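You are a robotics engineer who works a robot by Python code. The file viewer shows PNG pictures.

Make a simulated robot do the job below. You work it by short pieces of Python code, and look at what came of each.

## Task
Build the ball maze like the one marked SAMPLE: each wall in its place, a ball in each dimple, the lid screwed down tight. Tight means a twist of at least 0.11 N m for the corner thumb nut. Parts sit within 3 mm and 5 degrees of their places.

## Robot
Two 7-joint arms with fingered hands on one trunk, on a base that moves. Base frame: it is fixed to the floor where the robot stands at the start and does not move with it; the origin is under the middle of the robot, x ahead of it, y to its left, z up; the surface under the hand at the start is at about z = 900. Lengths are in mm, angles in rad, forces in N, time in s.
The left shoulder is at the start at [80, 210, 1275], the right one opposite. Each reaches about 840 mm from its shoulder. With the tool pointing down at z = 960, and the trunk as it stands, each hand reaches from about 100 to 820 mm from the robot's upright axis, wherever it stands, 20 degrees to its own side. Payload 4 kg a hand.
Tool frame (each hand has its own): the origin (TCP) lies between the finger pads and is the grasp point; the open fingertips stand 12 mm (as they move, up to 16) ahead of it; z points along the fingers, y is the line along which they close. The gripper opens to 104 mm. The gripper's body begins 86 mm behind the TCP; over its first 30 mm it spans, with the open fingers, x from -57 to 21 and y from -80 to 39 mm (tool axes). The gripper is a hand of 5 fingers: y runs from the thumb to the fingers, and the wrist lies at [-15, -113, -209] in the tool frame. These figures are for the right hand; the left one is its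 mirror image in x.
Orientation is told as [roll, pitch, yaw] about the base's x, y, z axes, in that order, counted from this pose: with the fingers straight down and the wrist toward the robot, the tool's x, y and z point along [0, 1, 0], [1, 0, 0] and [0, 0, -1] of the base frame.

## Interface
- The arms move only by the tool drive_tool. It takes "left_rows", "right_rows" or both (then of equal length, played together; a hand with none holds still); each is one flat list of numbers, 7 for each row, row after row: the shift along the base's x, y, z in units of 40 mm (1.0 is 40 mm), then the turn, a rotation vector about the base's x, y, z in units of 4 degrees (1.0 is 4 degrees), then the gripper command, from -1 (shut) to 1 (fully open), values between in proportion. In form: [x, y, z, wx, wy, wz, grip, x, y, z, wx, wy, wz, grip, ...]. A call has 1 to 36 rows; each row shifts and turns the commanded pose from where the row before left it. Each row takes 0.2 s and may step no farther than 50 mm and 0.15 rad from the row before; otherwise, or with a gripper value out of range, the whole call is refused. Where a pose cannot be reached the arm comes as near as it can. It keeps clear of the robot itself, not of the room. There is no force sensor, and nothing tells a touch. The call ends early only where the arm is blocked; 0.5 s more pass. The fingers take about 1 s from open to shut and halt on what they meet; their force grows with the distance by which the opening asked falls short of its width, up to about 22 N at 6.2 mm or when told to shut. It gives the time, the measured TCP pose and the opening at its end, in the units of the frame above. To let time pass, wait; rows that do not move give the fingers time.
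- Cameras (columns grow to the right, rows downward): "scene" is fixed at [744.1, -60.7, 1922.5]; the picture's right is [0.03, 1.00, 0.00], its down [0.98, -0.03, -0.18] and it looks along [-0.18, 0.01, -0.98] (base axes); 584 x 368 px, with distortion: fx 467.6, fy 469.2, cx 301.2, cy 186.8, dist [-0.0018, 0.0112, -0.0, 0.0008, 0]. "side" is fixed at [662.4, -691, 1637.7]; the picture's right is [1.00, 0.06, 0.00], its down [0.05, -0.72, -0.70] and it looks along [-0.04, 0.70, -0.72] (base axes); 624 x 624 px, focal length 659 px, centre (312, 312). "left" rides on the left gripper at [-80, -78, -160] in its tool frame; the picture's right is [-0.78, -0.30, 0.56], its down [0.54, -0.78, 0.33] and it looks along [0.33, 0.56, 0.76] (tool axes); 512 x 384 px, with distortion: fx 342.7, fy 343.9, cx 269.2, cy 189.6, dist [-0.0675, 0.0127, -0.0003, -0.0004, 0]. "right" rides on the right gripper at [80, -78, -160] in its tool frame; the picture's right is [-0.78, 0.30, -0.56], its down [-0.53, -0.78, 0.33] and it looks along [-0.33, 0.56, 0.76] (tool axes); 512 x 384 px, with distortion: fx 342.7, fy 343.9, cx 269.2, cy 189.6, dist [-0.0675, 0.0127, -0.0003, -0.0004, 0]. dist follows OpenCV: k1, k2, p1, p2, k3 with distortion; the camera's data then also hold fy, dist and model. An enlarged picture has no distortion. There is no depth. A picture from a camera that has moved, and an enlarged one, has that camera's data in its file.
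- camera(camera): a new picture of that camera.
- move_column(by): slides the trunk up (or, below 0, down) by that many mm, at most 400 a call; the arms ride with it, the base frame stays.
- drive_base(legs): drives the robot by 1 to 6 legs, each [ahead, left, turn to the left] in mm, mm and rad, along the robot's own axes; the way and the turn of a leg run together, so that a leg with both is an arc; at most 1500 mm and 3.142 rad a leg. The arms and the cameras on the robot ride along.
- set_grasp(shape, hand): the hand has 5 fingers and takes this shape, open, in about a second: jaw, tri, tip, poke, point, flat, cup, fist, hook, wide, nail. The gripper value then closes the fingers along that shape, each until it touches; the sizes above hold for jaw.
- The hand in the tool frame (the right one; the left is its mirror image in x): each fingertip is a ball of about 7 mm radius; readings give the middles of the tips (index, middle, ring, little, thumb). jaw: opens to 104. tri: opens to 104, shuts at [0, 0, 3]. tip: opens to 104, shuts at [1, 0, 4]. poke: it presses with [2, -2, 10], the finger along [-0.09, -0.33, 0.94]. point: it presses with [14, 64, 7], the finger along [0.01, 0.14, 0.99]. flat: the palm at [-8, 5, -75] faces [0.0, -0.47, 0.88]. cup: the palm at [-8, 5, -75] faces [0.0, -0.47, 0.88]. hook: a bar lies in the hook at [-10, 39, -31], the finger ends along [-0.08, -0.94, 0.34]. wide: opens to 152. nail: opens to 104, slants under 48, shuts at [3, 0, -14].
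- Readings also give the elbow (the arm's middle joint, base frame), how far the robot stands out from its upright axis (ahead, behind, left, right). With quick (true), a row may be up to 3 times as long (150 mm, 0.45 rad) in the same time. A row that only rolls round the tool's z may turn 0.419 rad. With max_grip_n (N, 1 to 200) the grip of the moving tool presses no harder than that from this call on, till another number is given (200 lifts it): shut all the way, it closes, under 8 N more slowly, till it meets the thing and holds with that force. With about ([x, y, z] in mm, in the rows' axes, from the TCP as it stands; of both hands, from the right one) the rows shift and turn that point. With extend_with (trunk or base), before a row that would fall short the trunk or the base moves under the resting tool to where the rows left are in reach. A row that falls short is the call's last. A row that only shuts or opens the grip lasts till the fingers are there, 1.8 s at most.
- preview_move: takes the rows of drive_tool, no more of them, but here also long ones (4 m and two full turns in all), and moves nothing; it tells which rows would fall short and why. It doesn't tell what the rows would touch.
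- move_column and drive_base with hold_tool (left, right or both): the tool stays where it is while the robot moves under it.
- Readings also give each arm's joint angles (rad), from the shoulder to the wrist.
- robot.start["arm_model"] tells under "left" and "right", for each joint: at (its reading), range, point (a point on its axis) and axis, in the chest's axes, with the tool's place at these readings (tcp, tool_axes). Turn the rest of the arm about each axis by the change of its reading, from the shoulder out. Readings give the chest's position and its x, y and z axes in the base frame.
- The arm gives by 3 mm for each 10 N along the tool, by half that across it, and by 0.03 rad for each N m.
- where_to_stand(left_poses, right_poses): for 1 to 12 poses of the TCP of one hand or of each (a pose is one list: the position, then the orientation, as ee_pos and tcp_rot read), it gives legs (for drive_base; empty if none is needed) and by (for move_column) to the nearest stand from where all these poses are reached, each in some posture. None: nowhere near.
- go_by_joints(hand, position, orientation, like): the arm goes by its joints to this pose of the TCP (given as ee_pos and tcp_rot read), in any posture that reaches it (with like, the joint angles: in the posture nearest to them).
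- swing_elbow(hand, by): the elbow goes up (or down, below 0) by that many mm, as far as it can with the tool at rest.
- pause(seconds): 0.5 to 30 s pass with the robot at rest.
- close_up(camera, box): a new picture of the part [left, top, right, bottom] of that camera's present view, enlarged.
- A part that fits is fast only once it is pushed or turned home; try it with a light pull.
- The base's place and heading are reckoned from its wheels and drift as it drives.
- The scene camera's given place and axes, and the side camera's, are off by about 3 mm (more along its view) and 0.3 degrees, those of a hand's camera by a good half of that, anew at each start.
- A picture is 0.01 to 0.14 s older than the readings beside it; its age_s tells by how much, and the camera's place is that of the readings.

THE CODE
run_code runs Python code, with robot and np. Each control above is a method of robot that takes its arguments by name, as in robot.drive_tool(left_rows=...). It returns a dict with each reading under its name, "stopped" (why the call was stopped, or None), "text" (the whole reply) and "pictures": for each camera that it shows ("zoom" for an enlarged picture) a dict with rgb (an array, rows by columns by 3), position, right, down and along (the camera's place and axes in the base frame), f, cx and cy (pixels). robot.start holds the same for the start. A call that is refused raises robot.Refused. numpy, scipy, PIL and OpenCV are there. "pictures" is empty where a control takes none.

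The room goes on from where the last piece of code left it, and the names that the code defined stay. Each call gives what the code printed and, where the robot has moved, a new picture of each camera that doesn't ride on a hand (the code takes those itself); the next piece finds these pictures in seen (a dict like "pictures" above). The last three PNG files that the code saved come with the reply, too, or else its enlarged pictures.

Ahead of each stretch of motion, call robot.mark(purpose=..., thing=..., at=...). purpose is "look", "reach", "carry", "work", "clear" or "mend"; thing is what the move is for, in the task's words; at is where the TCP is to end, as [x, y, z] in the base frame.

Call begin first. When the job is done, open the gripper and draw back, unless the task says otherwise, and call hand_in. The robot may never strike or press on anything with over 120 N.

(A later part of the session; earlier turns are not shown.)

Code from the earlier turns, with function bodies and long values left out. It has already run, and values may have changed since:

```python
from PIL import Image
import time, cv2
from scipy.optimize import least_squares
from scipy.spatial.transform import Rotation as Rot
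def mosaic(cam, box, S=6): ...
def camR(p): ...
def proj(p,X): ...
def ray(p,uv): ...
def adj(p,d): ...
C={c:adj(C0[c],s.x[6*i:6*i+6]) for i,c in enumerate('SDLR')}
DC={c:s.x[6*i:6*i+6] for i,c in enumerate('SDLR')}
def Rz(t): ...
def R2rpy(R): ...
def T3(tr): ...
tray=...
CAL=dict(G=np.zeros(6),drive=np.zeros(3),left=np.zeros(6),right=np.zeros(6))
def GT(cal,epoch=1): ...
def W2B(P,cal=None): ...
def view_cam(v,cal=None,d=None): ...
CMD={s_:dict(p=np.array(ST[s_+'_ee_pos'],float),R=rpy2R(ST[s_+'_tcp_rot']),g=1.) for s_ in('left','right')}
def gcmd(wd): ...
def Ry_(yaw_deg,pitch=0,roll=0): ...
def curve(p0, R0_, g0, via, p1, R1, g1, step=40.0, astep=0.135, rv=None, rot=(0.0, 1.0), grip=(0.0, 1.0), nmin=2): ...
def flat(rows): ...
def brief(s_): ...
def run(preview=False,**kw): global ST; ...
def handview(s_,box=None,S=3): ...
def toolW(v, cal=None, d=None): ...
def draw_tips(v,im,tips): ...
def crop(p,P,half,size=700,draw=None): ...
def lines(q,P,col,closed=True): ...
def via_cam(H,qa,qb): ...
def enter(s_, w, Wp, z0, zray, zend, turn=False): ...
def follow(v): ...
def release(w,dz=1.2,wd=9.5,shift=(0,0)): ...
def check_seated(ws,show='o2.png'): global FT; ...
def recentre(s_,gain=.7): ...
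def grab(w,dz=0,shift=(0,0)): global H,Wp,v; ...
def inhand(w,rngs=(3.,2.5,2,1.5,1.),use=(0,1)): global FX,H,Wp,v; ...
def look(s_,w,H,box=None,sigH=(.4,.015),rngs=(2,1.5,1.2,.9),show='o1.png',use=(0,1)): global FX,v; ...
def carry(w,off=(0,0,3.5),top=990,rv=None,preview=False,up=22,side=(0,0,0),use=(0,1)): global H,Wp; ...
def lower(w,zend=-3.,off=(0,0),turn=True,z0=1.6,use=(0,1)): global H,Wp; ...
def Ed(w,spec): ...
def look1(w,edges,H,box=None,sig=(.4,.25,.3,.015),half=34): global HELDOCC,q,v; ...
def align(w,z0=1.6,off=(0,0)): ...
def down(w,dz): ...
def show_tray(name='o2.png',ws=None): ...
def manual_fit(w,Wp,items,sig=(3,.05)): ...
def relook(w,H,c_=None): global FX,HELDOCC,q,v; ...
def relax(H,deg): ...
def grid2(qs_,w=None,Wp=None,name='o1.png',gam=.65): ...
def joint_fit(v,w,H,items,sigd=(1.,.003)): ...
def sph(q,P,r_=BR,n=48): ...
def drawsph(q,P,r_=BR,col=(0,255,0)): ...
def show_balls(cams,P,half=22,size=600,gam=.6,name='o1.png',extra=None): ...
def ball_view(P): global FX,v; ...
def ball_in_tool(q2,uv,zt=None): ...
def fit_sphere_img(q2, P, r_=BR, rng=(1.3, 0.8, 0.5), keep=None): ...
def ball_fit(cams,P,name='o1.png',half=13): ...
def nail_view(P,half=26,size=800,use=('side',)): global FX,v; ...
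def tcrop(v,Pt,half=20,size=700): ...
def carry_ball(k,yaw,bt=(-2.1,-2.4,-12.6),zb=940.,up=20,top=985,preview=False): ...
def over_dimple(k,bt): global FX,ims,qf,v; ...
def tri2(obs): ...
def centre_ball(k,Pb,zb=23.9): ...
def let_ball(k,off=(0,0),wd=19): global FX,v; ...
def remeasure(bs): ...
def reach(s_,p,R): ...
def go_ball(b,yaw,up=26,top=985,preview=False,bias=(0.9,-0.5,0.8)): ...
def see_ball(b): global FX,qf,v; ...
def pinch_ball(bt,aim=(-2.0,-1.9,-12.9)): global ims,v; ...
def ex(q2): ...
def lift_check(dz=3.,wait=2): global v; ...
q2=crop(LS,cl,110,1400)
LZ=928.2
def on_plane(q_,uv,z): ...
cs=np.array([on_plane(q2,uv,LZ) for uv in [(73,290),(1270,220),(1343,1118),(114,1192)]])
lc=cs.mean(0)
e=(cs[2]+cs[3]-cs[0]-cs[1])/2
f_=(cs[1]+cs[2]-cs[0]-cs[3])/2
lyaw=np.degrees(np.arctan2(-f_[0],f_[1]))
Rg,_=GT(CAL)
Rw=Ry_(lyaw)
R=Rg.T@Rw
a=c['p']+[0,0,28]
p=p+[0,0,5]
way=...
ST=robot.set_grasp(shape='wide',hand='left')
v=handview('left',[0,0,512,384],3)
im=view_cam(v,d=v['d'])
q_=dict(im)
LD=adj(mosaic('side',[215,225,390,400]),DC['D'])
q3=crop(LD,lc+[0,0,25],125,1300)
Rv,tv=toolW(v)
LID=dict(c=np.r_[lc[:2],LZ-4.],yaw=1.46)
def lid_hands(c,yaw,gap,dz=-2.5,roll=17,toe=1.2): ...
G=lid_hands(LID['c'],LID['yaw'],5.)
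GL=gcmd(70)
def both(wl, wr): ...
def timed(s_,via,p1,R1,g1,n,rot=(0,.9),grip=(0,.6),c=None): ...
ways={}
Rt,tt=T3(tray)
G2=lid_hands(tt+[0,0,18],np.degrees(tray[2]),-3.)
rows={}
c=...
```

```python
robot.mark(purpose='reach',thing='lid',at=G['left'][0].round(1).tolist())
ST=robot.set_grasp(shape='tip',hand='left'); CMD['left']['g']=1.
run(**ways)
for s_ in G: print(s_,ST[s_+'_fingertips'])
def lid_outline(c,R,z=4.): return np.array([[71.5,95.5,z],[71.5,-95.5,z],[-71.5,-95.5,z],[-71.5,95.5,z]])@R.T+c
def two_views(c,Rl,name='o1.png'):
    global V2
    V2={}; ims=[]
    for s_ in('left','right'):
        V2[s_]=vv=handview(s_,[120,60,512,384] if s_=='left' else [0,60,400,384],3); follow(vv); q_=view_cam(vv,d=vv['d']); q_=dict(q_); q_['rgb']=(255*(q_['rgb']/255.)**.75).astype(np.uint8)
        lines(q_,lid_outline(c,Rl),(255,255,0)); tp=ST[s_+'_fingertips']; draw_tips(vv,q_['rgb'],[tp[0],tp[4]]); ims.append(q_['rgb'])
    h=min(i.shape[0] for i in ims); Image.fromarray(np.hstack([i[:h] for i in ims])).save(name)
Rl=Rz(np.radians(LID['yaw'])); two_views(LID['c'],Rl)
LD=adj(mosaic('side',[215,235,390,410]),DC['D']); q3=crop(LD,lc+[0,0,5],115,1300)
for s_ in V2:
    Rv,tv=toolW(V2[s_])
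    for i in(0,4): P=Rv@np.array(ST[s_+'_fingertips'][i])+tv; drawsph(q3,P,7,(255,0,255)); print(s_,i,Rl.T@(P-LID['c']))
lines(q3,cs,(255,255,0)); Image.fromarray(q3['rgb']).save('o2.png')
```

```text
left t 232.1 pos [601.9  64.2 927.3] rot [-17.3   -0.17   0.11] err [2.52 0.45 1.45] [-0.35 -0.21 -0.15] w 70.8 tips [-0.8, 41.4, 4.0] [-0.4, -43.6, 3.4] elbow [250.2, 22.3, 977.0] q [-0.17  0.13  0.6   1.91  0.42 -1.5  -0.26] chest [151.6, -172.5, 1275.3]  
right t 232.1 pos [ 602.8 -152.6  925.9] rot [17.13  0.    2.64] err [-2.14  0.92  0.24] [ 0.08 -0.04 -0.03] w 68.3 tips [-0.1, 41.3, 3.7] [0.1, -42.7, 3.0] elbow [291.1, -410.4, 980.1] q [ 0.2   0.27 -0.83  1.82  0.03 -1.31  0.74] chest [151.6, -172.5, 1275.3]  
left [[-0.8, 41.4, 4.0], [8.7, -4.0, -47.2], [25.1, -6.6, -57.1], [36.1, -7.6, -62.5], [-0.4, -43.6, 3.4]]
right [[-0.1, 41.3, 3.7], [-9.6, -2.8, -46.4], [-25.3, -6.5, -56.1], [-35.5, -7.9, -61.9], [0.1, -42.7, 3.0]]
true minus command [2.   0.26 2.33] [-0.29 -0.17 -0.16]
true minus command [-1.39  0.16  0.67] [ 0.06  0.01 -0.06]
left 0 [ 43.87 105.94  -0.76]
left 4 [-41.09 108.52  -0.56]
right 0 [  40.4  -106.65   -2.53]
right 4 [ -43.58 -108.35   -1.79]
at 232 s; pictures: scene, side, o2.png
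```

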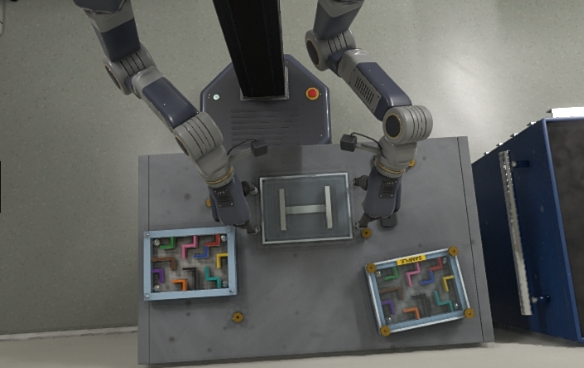

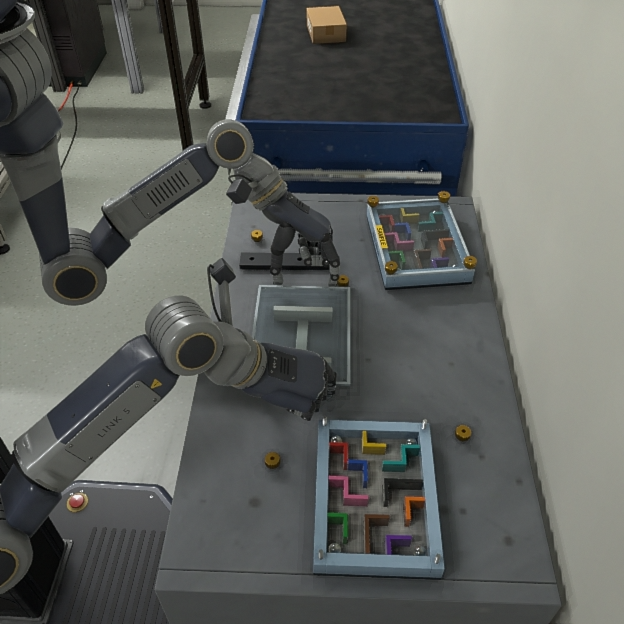

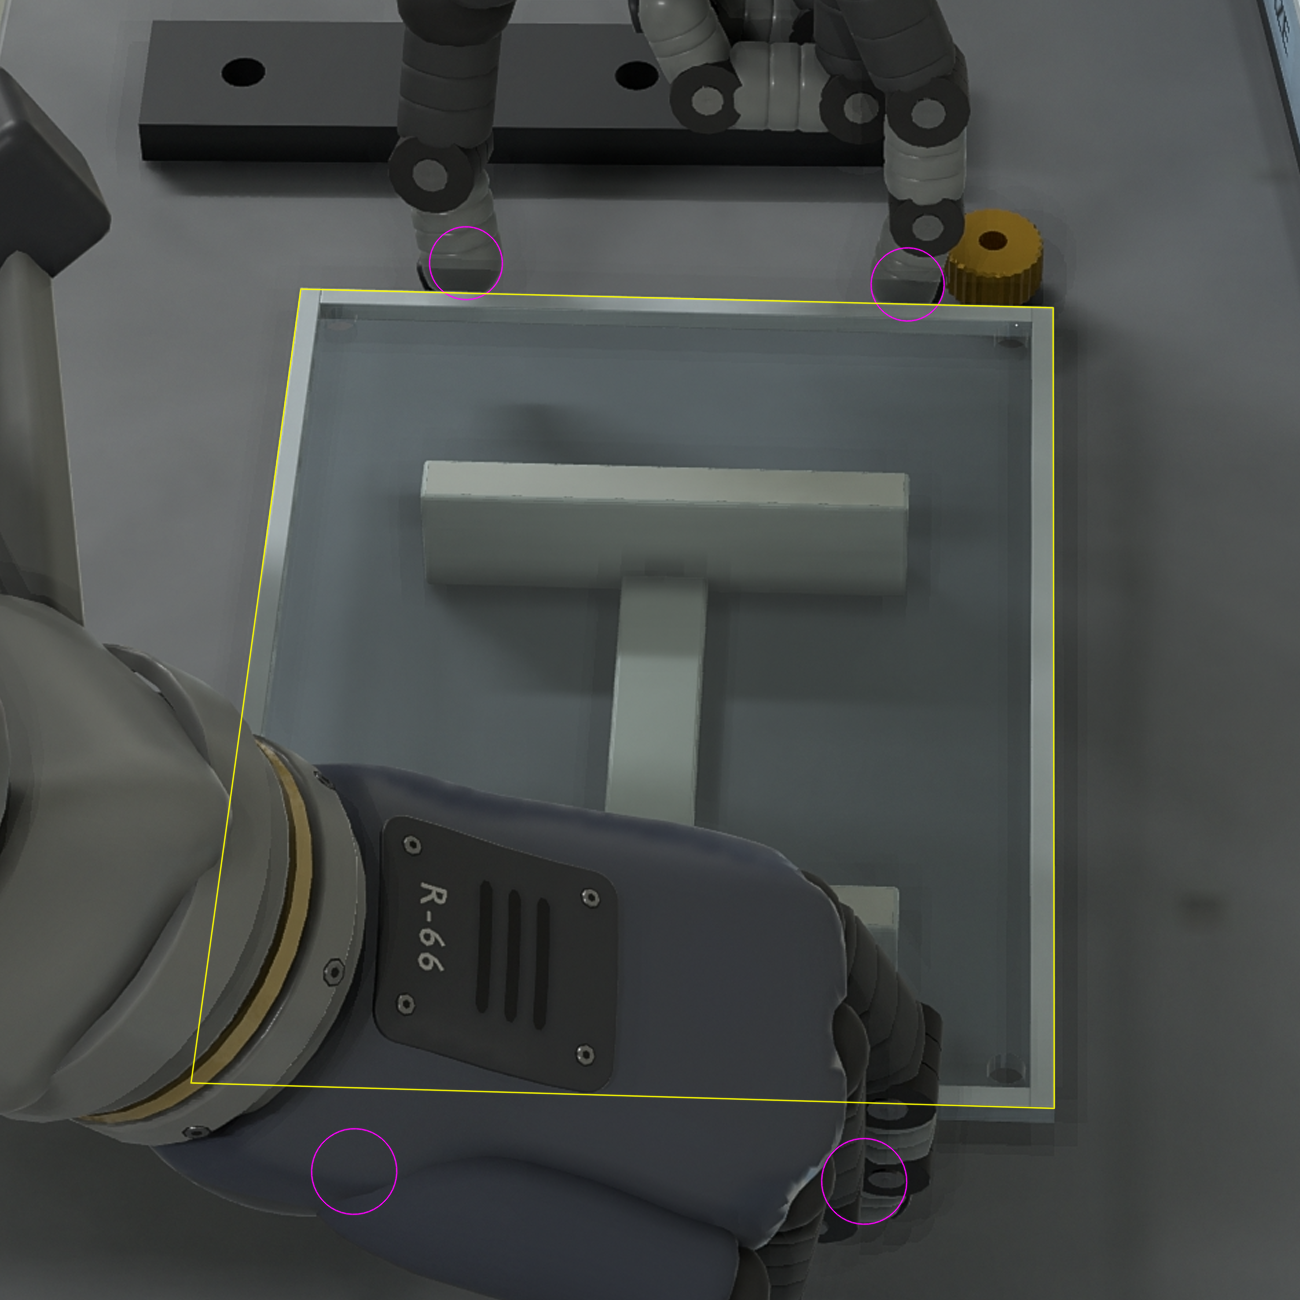

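View /workdir/runs/start0/o1.png

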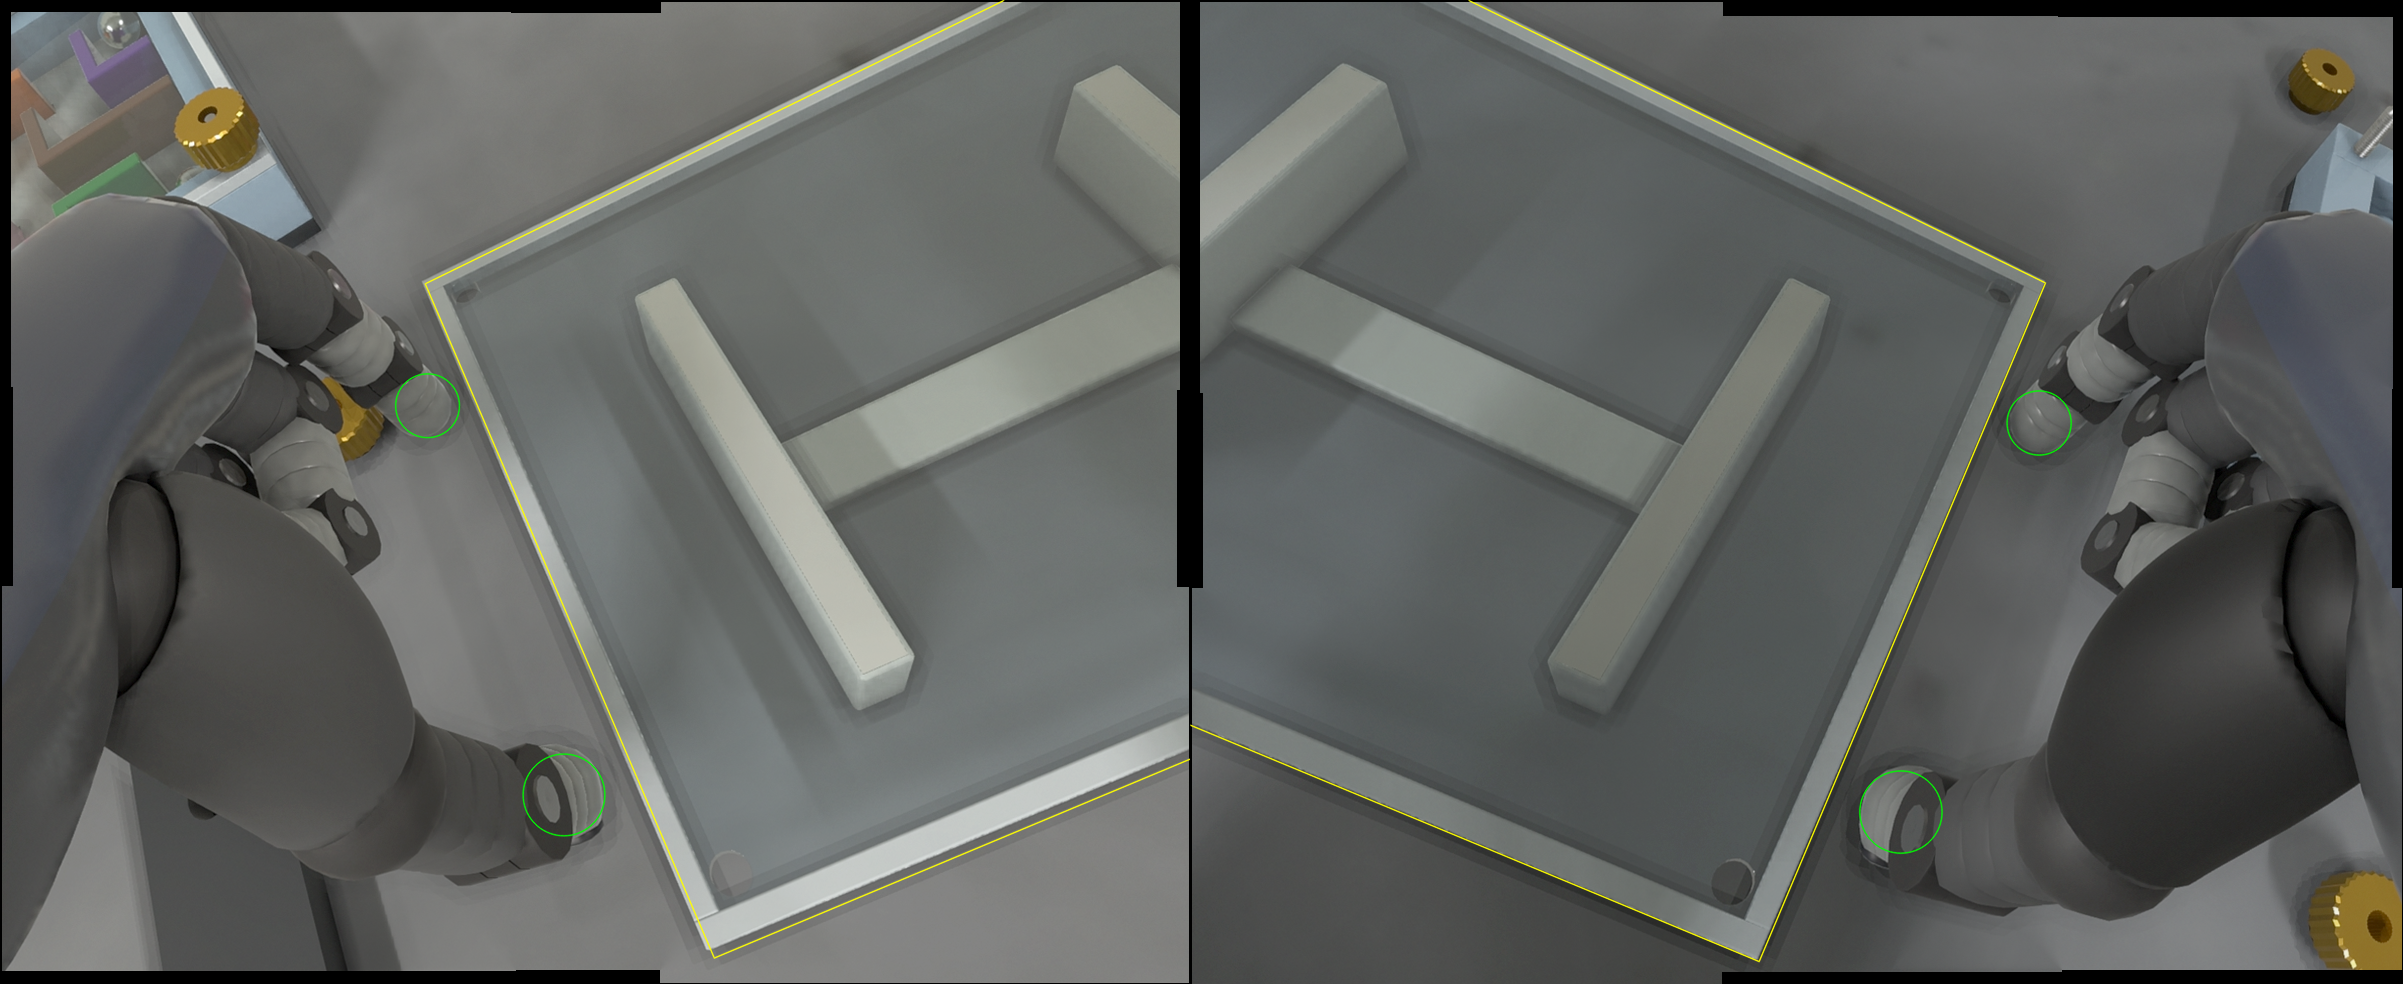

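```python
def lid_obs(q_,c,R,rg,sides='FNLR',inner=False,occ=()):
    img=cv2.GaussianBlur(q_['rgb'].astype(np.float32).mean(2),(0,0),.8); ob=[]; h,w_=img.shape
    E={'F':([71.5,0],[0,1],93),'N':([-71.5,0],[0,1],93),'L':([0,95.5],[1,0],69),'R':([0,-95.5],[1,0],69)}
    camL=R.T@(q_['position']-c)
    for k in sides:
        m,d,L=E[k]; m=np.array(m,float); d=np.array(d,float); nrm=m/np.linalg.norm(m)
        z=0. if (camL[:2]-m)@nrm>0 else 4.    # the outline is the lower edge where the side face shows
        for t in np.arange(-L,L+.1,3.):
            P=np.r_[m+d*t,z]; Pw=R@P+c; dep=(Pw-q_['position'])@camR(q_)[2]
            if dep<40: continue
            u,u2,u3=proj(q_,np.array([Pw,Pw+R@np.r_[d,0],Pw+R@np.r_[nrm,0]])); ppm=q_['f']/dep
            if not(20<u[0]<w_-20 and 20<u[1]<h-20): continue
            dd=(u2-u)/np.linalg.norm(u2-u); n=np.array([-dd[1],dd[0]]); n*=np.sign(n@(u3-u))
            ts=np.arange(-rg*ppm,rg*ppm,.5); pts=u[None,None]+ts[:,None,None]*n+np.linspace(-1.2,1.2,5)[None,:,None]*ppm*dd
            pr=cv2.remap(img,pts[...,0].astype(np.float32),pts[...,1].astype(np.float32),cv2.INTER_LINEAR).mean(1); g=-np.gradient(pr); j=g.argmax()
            if 1<j<len(g)-2 and g[j]>1.5 and pr.min()>3:
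                dj=.5*(g[j-1]-g[j+1])/(g[j-1]-2*g[j]+g[j+1]); ob.append((P,u+n*(ts[j]+.5*dj),n,ppm,k))
    return ob
def lid_res(q_,ob,c,R):
    if not ob: return np.zeros(0)
    P=np.array([o[0] for o in ob]); U=np.array([o[1] for o in ob]); N=np.array([o[2] for o in ob]); s=np.array([o[3] for o in ob])
    return ((U-proj(q_,P@R.T+c))*N).sum(1)/s
def lid_fit(cams,c,R,rngs=(3,1.5,.8),sig=(3,.03),sides=None,verbose=True):
    x=np.zeros(6); c=np.array(c,float)
    def ps(x): return c+x[:3],Rot.from_rotvec(x[3:]).as_matrix()@R
    for rg in rngs:
        obs=[lid_obs(q_,*ps(x),rg,sides=(sides[i] if sides else 'FNLR')) for i,q_ in enumerate(cams)]
        s=least_squares(lambda x:np.r_[np.concatenate([np.arcsinh(lid_res(q_,o,*ps(x))/.12)*.6 for q_,o in zip(cams,obs)]),x[:3]/sig[0],x[3:]/sig[1]],x,x_scale=[1,1,1,.01,.01,.01],loss='soft_l1'); x=s.x
    if verbose:
        from collections import Counter
        print('moved',x[:3].round(2),np.degrees(x[3:]).round(2),[dict(Counter(o_[4] for o_ in o)) for o in obs],'rms',[round(float(np.median(np.abs(lid_res(q_,o,*ps(x))))*1.48),2) for q_,o in zip(cams,obs)],'sd',(np.sqrt(np.diag(np.linalg.inv(s.jac.T@s.jac)))*[1,1,1,57,57,57]).round(2))
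    return ps(x),obs
LS=adj(mosaic('scene',[252,165,362,252]),DC['S'])
(c0,Rl0),_=lid_fit([LS,LD,C['D']],LID['c'],Rl); print(c0,np.degrees(Rot.from_matrix(Rl0).as_rotvec()))
HL={}
for s_ in V2:
    vv=V2[s_]; (c1,R1),ob=lid_fit([view_cam(vv,d=vv['d'])],c0,Rl0,sig=(2,.004)); Rv,tv=toolW(vv); HL[s_]=(Rv.T@R1,Rv.T@(c1-tv))
    for i in(0,4): print(s_,i,R1.T@(Rv@np.array(ST[s_+'_fingertips'][i])+tv-c1))
```

```text
moved [ 0.03 -0.06  0.27] [-0.02 -0.04 -0.03] [{'F': 63, 'N': 63, 'L': 47, 'R': 47}, {'F': 63, 'N': 38, 'L': 47, 'R': 9}, {'F': 63, 'N': 31, 'L': 47, 'R': 41}] rms [0.12, 0.03, 0.04] sd [0.01 0.02 0.04 0.02 0.04 0.01]
[603.69 -44.88 924.47] [-0.02 -0.04  1.43]
moved [ 1.26  0.67 -0.29] [-0.15  0.02 -0.01] [{'F': 43, 'N': 24, 'L': 47}] rms [0.01] sd [0.05 0.04 0.28 0.08 0.22 0.04]
left 0 [ 42.49 105.4   -0.43]
left 4 [-42.47 107.91  -0.2 ]
moved [0.27 0.39 0.07] [ 0.04  0.03 -0.04] [{'F': 43, 'N': 28, 'R': 47}] rms [0.02] sd [0.05 0.04 0.28 0.08 0.22 0.04]
right 0 [  40.22 -106.93   -2.84]
right 4 [ -43.76 -108.72   -2.07]
at 232 s; pictures: 1440_zoom.png, 1441_zoom.png, 1442_zoom.png
```

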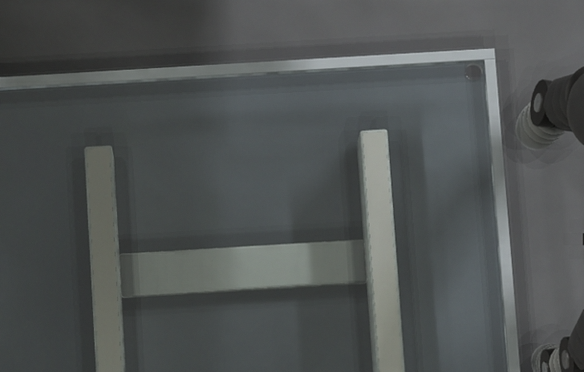

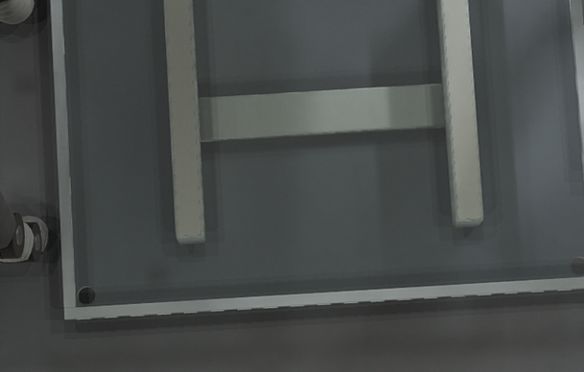

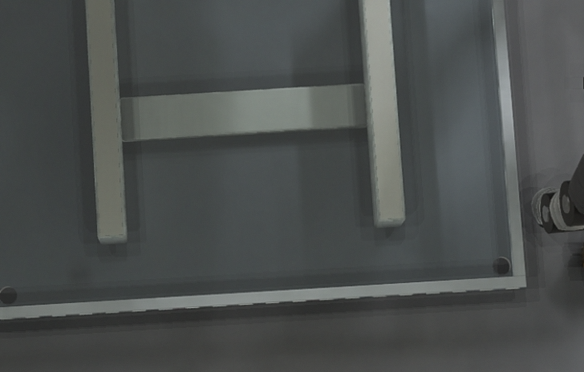

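```python
def move2(dl,dr,n=2,dwell=2,**kw):
    w_={}
    for s_,d in(('left',dl),('right',dr)):
        c=CMD[s_]; p=c['p']+Rl0@np.array(d,float); w_[s_]=[(p,c['R'],c['g'],n)]+([(p,c['R'],c['g'],dwell)] if dwell else [])
    run(**w_,**kw)
def lid_look(c,R,name='o1.png',fixed=True):
    global V2,HL,LS,LD
    V2={}; ims=[]; out={}
    for s_ in('left','right'):
        V2[s_]=vv=handview(s_,[120,60,512,384] if s_=='left' else [0,60,400,384],3); Rv,tv=toolW(vv); q_=view_cam(vv,d=vv['d'])
        (c1,R1),ob=lid_fit([q_],Rv@HL[s_][1]+tv,Rv@HL[s_][0],sig=(4,.02),rngs=(4,2.5,1.5,.8)); HL[s_]=(Rv.T@R1,Rv.T@(c1-tv)); out[s_]=(c1,R1)
        print(s_,'TCP in lid',(R1.T@(tv-c1)).round(2),'tool rpy in lid',np.degrees(R2rpy(R1.T@Rv)).round(2),'lid',c1.round(2),np.degrees(Rot.from_matrix(R1).as_rotvec()).round(2))
        q_=dict(q_); q_['rgb']=(255*(q_['rgb']/255.)**.75).astype(np.uint8); lines(q_,lid_outline(c1,R1),(255,255,0)); tp=ST[s_+'_fingertips']; draw_tips(vv,q_['rgb'],[tp[0],tp[4]]); ims.append(q_['rgb'])
    h=min(i.shape[0] for i in ims); Image.fromarray(np.hstack([i[:h] for i in ims])).save(name); return out
Vopen=dict(V2)
for s_ in V2: print(s_,'TCP in lid',-HL[s_][0].T@HL[s_][1])
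robot.mark(purpose='reach',thing='lid',at=(CMD['left']['p']+[0,-7,-2.3]).round(1).tolist())
move2((0,-7.1,-2.3),(1.8,7.8,-0.2),n=3)
out=lid_look(c0,Rl0)
def tipcrops(Va,Vb,name='o2.png'):
    rows=[]
    for V_ in(Va,Vb):
        rows.append(np.hstack([tcrop(V_[s_],[0,y,3],16,450)['rgb'] for s_ in('left','right') for y in(42,-43)]))
    Image.fromarray((255*(np.vstack(rows)/255.)**.7).astype(np.uint8)).save(name)
tipcrops(Vopen,V2)
```

```text
left TCP in lid [  1.14 108.3    3.05]
right TCP in lid [  -1.05 -108.79    0.75]
left t 233.3 pos [601.4  57.7 925.1] rot [-17.19  -0.17   0.17] err [1.85 1.05 1.55] [-0.23 -0.21 -0.1 ] w 70.6 tips [-0.8, 41.4, 4.0] [-0.4, -43.6, 3.4] elbow [245.1, 21.0, 974.9] q [-0.19  0.12  0.58  1.91  0.41 -1.48 -0.23] chest [151.6, -172.5, 1275.3]  
right t 233.3 pos [ 605.7 -147.7  925.2] rot [16.9   0.    2.58] err [-0.85 -2.03 -0.26] [-0.14 -0.05 -0.09] w 68.5 tips [-0.1, 42.3, 4.4] [-0.3, -43.8, 2.9] elbow [297.0, -411.8, 982.9] q [ 0.17  0.29 -0.83  1.79  0.02 -1.31  0.77] chest [151.6, -172.5, 1275.3]  
moved [0.03 1.11 3.31] [-0.14  0.38 -0.09] [{'F': 42, 'N': 24, 'L': 22}] rms [0.02] sd [0.13 0.17 1.32 0.12 1.02 0.09]
left TCP in lid [  0.92 107.2   -0.01] tool rpy in lid [-16.98  -0.53  -1.23] lid [605.47 -50.17 924.93] [-0.25  0.39  1.38]
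moved [-2.24 -3.13  0.9 ] [0.03 0.11 0.15] [{'F': 44, 'N': 27, 'R': 10}] rms [0.02] sd [0.07 0.11 1.06 0.12 0.88 0.07]
right TCP in lid [   0.97 -105.72   -0.08] tool rpy in lid [17.01 -0.08  1.06] lid [604.89 -41.82 923.71] [-0.09  0.08  1.41]
at 233 s; pictures: scene, side, o2.png
```

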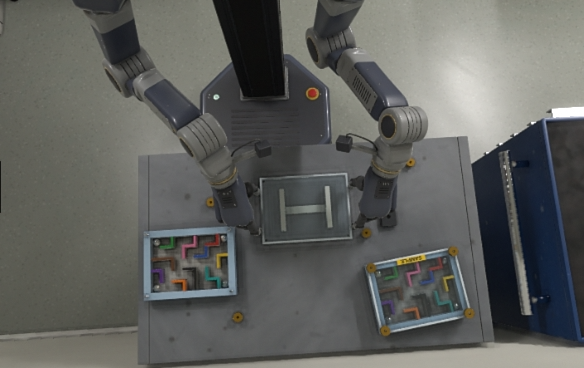

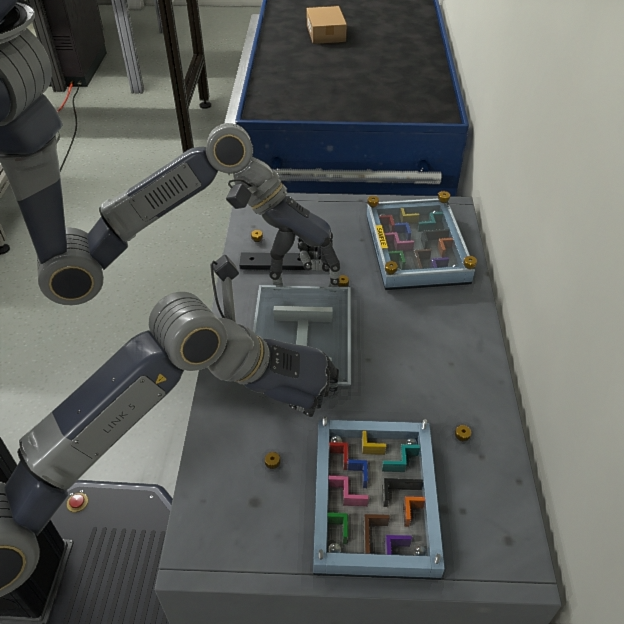

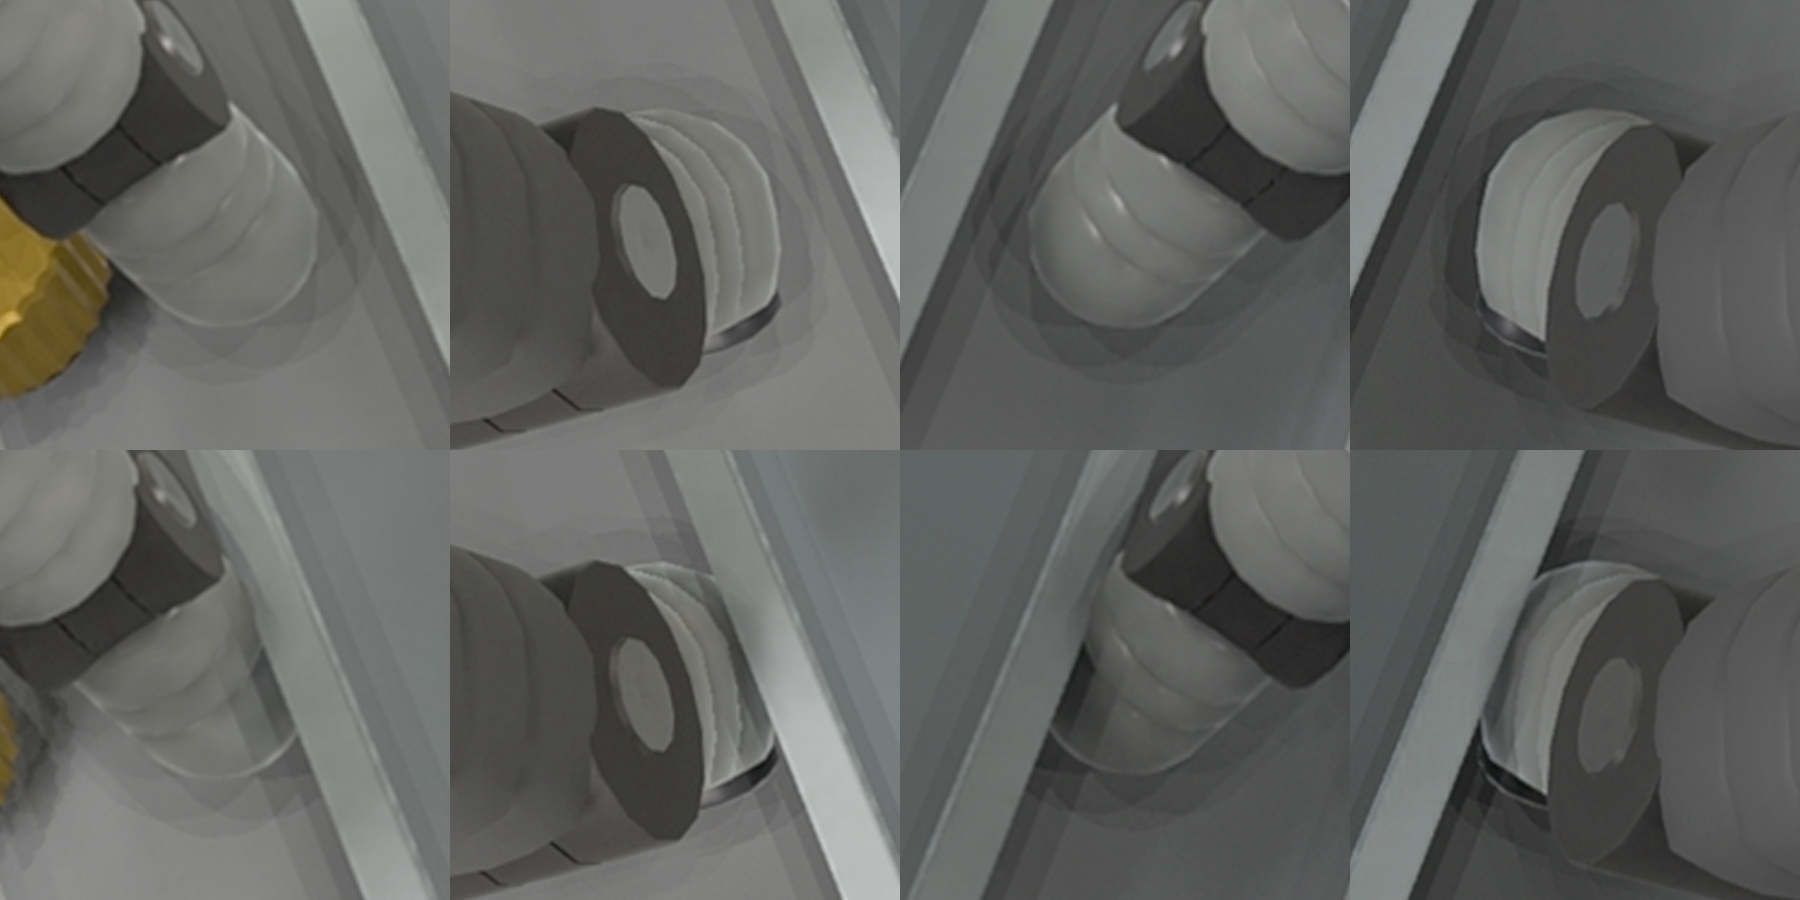

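```python
def lid_refit(c,R,rngs=(3,2,1.2,.8),sig=(3,.006)):
    out={}
    for s_,vv in V2.items():
        Rv,tv=toolW(vv); (c1,R1),ob=lid_fit([view_cam(vv,d=vv['d'])],c,R,sig=sig,rngs=rngs); HL[s_]=(Rv.T@R1,Rv.T@(c1-tv)); out[s_]=(c1,R1)
        print(s_,'TCP in lid',(R1.T@(tv-c1)).round(2),'tool rpy in lid',np.degrees(R2rpy(R1.T@Rv)).round(2),'lid',c1.round(2),np.degrees(Rot.from_matrix(R1).as_rotvec()).round(2))
    return out
out=lid_refit(c0,Rl0)
LS=adj(mosaic('scene',[252,165,362,252]),DC['S']); LD=adj(mosaic('side',[235,275,365,395]),DC['D']); (c1,Rl1),_=lid_fit([LS,LD],c0,Rl0); print(c1,np.degrees(Rot.from_matrix(Rl1).as_rotvec()))
Image.fromarray(crop(LS,c1,125,1000)['rgb']).save('o1.png')
```

```text
moved [ 1.73  0.47 -0.11] [-0.16  0.05  0.  ] [{'F': 44, 'N': 26, 'L': 47}] rms [0.01] sd [0.05 0.06 0.38 0.08 0.31 0.05]
left TCP in lid [  0.92 101.42   0.43] tool rpy in lid [-17.05  -0.15  -1.28] lid [605.42 -44.4  924.35] [-0.19  0.01  1.43]
moved [ 1.28 -0.88 -0.81] [-0.05  0.07 -0.01] [{'F': 46, 'N': 27, 'R': 44}] rms [0.02] sd [0.05 0.06 0.37 0.09 0.31 0.05]
right TCP in lid [   0.95 -101.78   -0.  ] tool rpy in lid [16.99 -0.03  1.04] lid [604.97 -45.76 923.66] [-0.07  0.03  1.42]
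moved [ 0.52 -0.36 -0.15] [ 0.1  -0.06  0.06] [{'F': 63, 'N': 63, 'L': 45, 'R': 47}, {'F': 63, 'N': 33, 'L': 40, 'R': 9}] rms [0.1, 0.06] sd [0.02 0.03 0.07 0.05 0.06 0.02]
[604.21 -45.24 924.32] [ 0.08 -0.1   1.49]
at 233 s; pictures: o1.png
```

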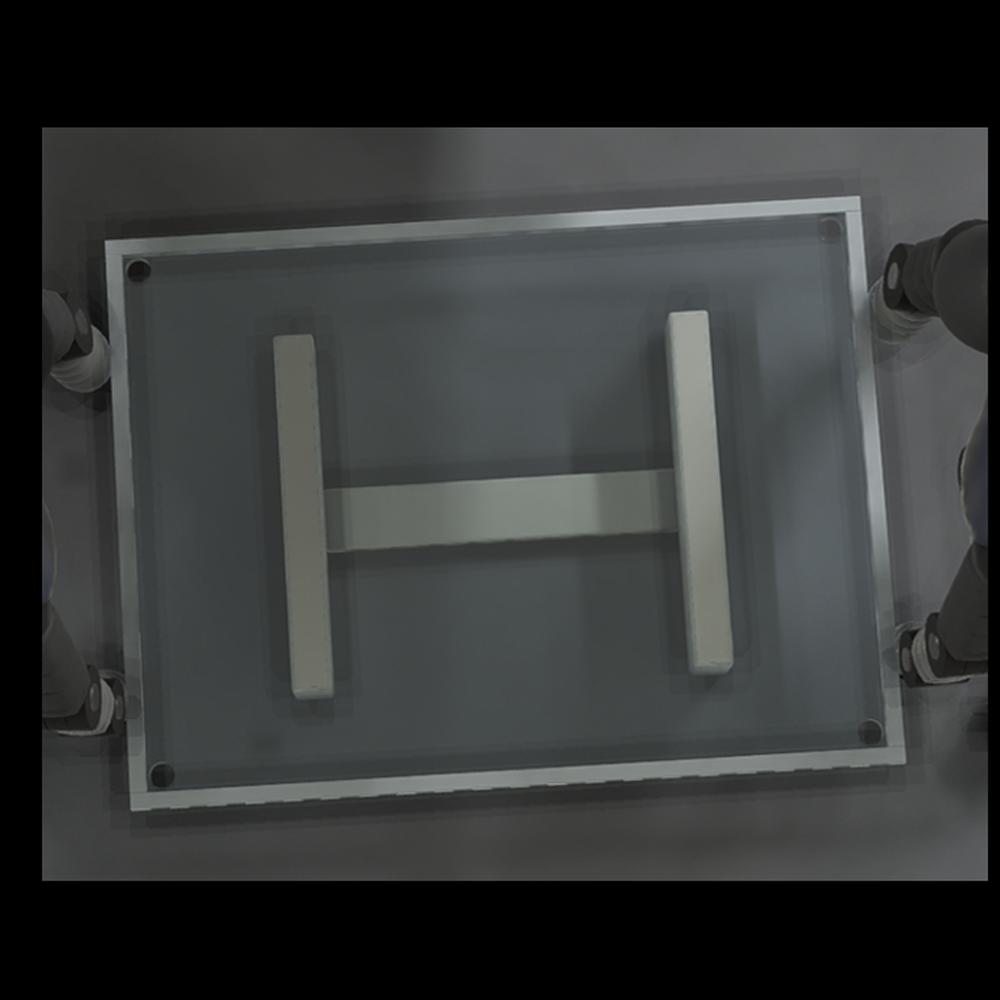

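```python
robot.mark(purpose='carry',thing='lid',at=(CMD['left']['p']+[0,-1.6,8]).round(1).tolist())
w_={}
for s_,sg in(('left',1),('right',-1)):
    c=CMD[s_]; p=c['p']+Rl0@[0,-sg*1.6,0]; w_[s_]=[(p,c['R'],c['g'],1),(p,c['R'],c['g'],1),(p+[0,0,8],c['R'],c['g'],2),(p+[0,0,8],c['R'],c['g'],2)]
run(**w_)
Vb=dict(V2)
out=lid_look(c0,Rl0); tipcrops(Vb,V2)
```

```text
left t 235.0 pos [601.5  57.4 932.6] rot [-17.19  -0.17   0.17] err [1.91 2.35 1.05] [-0.23 -0.21 -0.1 ] w 64.5 tips [1.3, 38.5, 3.8] [2.3, -37.9, 3.2] elbow [251.1, 21.7, 975.6] q [-0.18  0.13  0.58  1.93  0.4  -1.51 -0.22] chest [151.7, -172.5, 1275.3]  
right t 235.0 pos [ 607.6 -147.4  933.6] rot [17.07 -0.06  2.29] err [ 1.09 -3.33  0.14] [ 0.03 -0.1  -0.38] w 54.8 tips [-1.3, 33.8, 4.2] [0.3, -34.6, 3.2] elbow [303.3, -409.3, 982.5] q [ 0.16  0.31 -0.83  1.81  0.03 -1.34  0.78] chest [151.7, -172.5, 1275.3]  
moved [ 0.72  1.72 -9.69] [-0.   -4.26 -1.08] [{'F': 47, 'N': 25, 'L': 44}] rms [0.02] sd [0.06 0.13 0.87 0.13 0.82 0.1 ]
left TCP in lid [-0.98 99.67 10.33] tool rpy in lid [-17.     4.11  -0.18] lid [606.85 -43.39 921.01] [-0.19 -4.35  0.35]
moved [-1.74  0.08 -3.8 ] [-0.79  0.05 -1.57] [{'F': 49, 'N': 2, 'R': 42}] rms [0.02] sd [0.14 0.16 1.27 0.16 1.11 0.13]
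right TCP in lid [   5.48 -101.83    2.4 ] tool rpy in lid [17.78 -0.12  2.61] lid [605.19 -44.67 928.53] [-0.77  0.03 -0.36]
at 235 s; pictures: scene, side, o2.png
```

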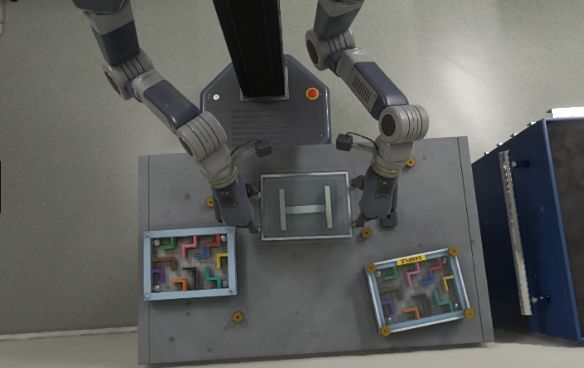

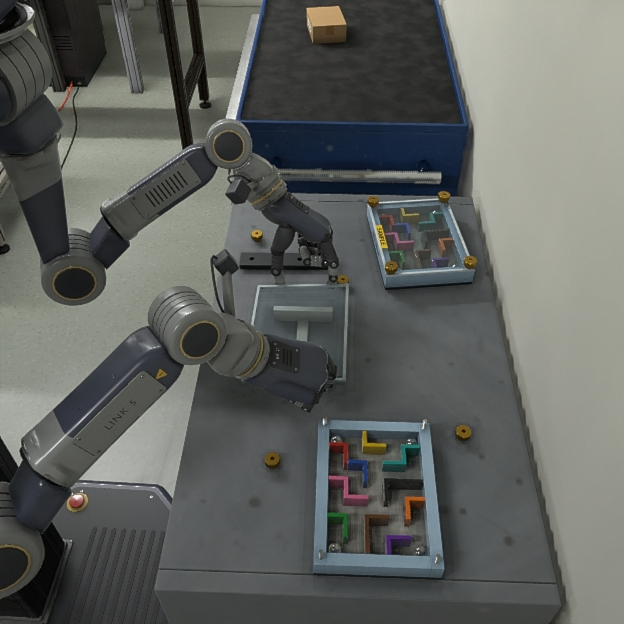

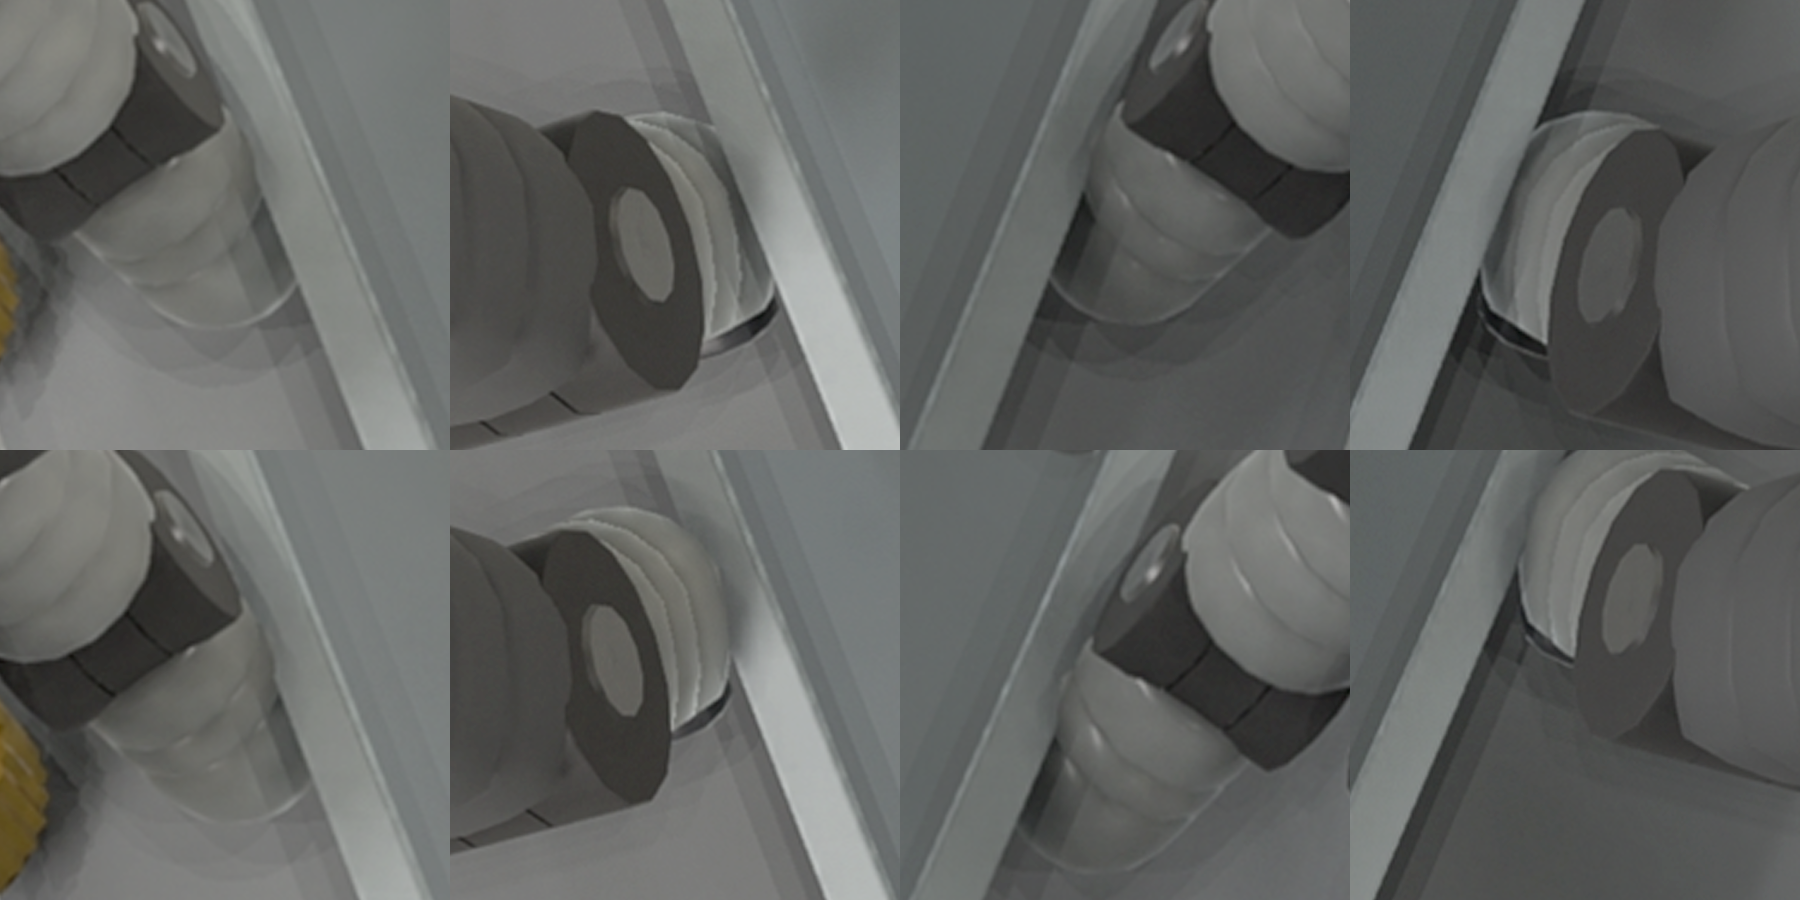

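```python
print(ST['text'])
LS=adj(mosaic('scene',[245,165,365,252]),DC['S']); LD=adj(mosaic('side',[235,255,365,395]),DC['D'])
(c1,Rl1),_=lid_fit([LS,LD],c0+[-1,0,2],Rl0,rngs=(6,4,3,2,1.2,.8),sig=(6,.08)); print(c1,np.degrees(Rot.from_matrix(Rl1).as_rotvec()))
ims=[]
for p_ in(LS,LD):
    q_=crop(p_,c1,125,950); lines(q_,lid_outline(c1,Rl1),(255,255,0)); ims.append(q_['rgb'])
Image.fromarray(np.hstack(ims)).save('o2.png')
out=lid_refit(c1,Rl1,sig=(3,.02))
for s_ in V2:
    Rv,tv=toolW(V2[s_]); cc,RR_=out[s_]
    for i in(0,4): print(s_,i,RR_.T@(Rv@np.array(ST[s_+'_fingertips'][i])+tv-cc))
```

```text
time: 235.0
left_ee_pos: [601.5, 57.4, 932.6]
left_tcp_rot: [-0.3, -0.003, 0.003]
left_grip_width: 64.5
left_shape: tip
left_fingertips: [[1.3, 38.5, 3.8], [8.7, -3.9, -48.1], [25.2, -6.5, -58.6], [35.6, -8.3, -63.8], [2.3, -37.9, 3.2]]
left_joint angles: [-0.185, 0.133, 0.581, 1.929, 0.401, -1.508, -0.223]
left_elbow: [251.1, 21.7, 975.6]
right_ee_pos: [607.6, -147.4, 933.6]
right_tcp_rot: [0.298, -0.001, 0.04]
right_grip_width: 54.8
right_shape: tip
right_fingertips: [[-1.3, 33.8, 4.2], [-9.3, -3.7, -53.3], [-24.8, -6.9, -60.7], [-36.2, -7.4, -66.0], [0.3, -34.6, 3.2]]
right_joint angles: [0.162, 0.311, -0.826, 1.806, 0.028, -1.339, 0.782]
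right_elbow: [303.3, -409.3, 982.5]
left joints allow a turn about the tool's z of: [3.316, -3.84]
right joints allow a turn about the tool's z of: [1.047, -3.84]
trunk travel left (down, up): [-650.0, 190.0]
robot x, y, heading: [148.5, -170.7, 0.0]
stands out: [512.0, 270.0, 358.0, 303.0]
chest position: [151.7, -172.5, 1275.3]
chest axes: [[1.0, -0.0009, -0.002], [0.0009, 1.0, -0.0004], [0.002, 0.0004, 1.0]]
moved [-3.21  0.04  1.71] [-0.11 -4.9  -1.28] [{'F': 63, 'N': 63, 'L': 43, 'R': 46}, {'F': 63, 'N': 31, 'L': 41, 'R': 9}] rms [0.06, 0.07] sd [0.02 0.02 0.07 0.04 0.04 0.01]
[599.49 -44.84 928.17] [-0.19 -4.94  0.15]
moved [ 1.84  0.64 -1.35] [-0.06  0.04  0.15] [{'F': 45, 'N': 23, 'L': 41}] rms [0.01] sd [0.07 0.1  0.61 0.12 0.64 0.09]
left TCP in lid [  4.04 100.47   4.2 ] tool rpy in lid [-16.93   4.65  -0.13] lid [601.33 -44.2  926.82] [-0.25 -4.89  0.3 ]
moved [ 1.64  0.1  -0.01] [0.07 0.13 0.02] [{'F': 47, 'N': 20, 'R': 40}] rms [0.01] sd [0.12 0.09 0.66 0.13 0.76 0.09]
right TCP in lid [   8.9  -101.77    3.16] tool rpy in lid [17.32  4.75  2.09] lid [601.12 -44.75 928.16] [-0.13 -4.81  0.17]
left 0 [ 42.09 100.52  -2.93]
left 4 [-34.03 101.82   3.55]
right 0 [  42.2  -100.55   -4.02]
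right 4 [ -25.84 -101.8     3.07]
at 235 s; pictures: o2.png
```

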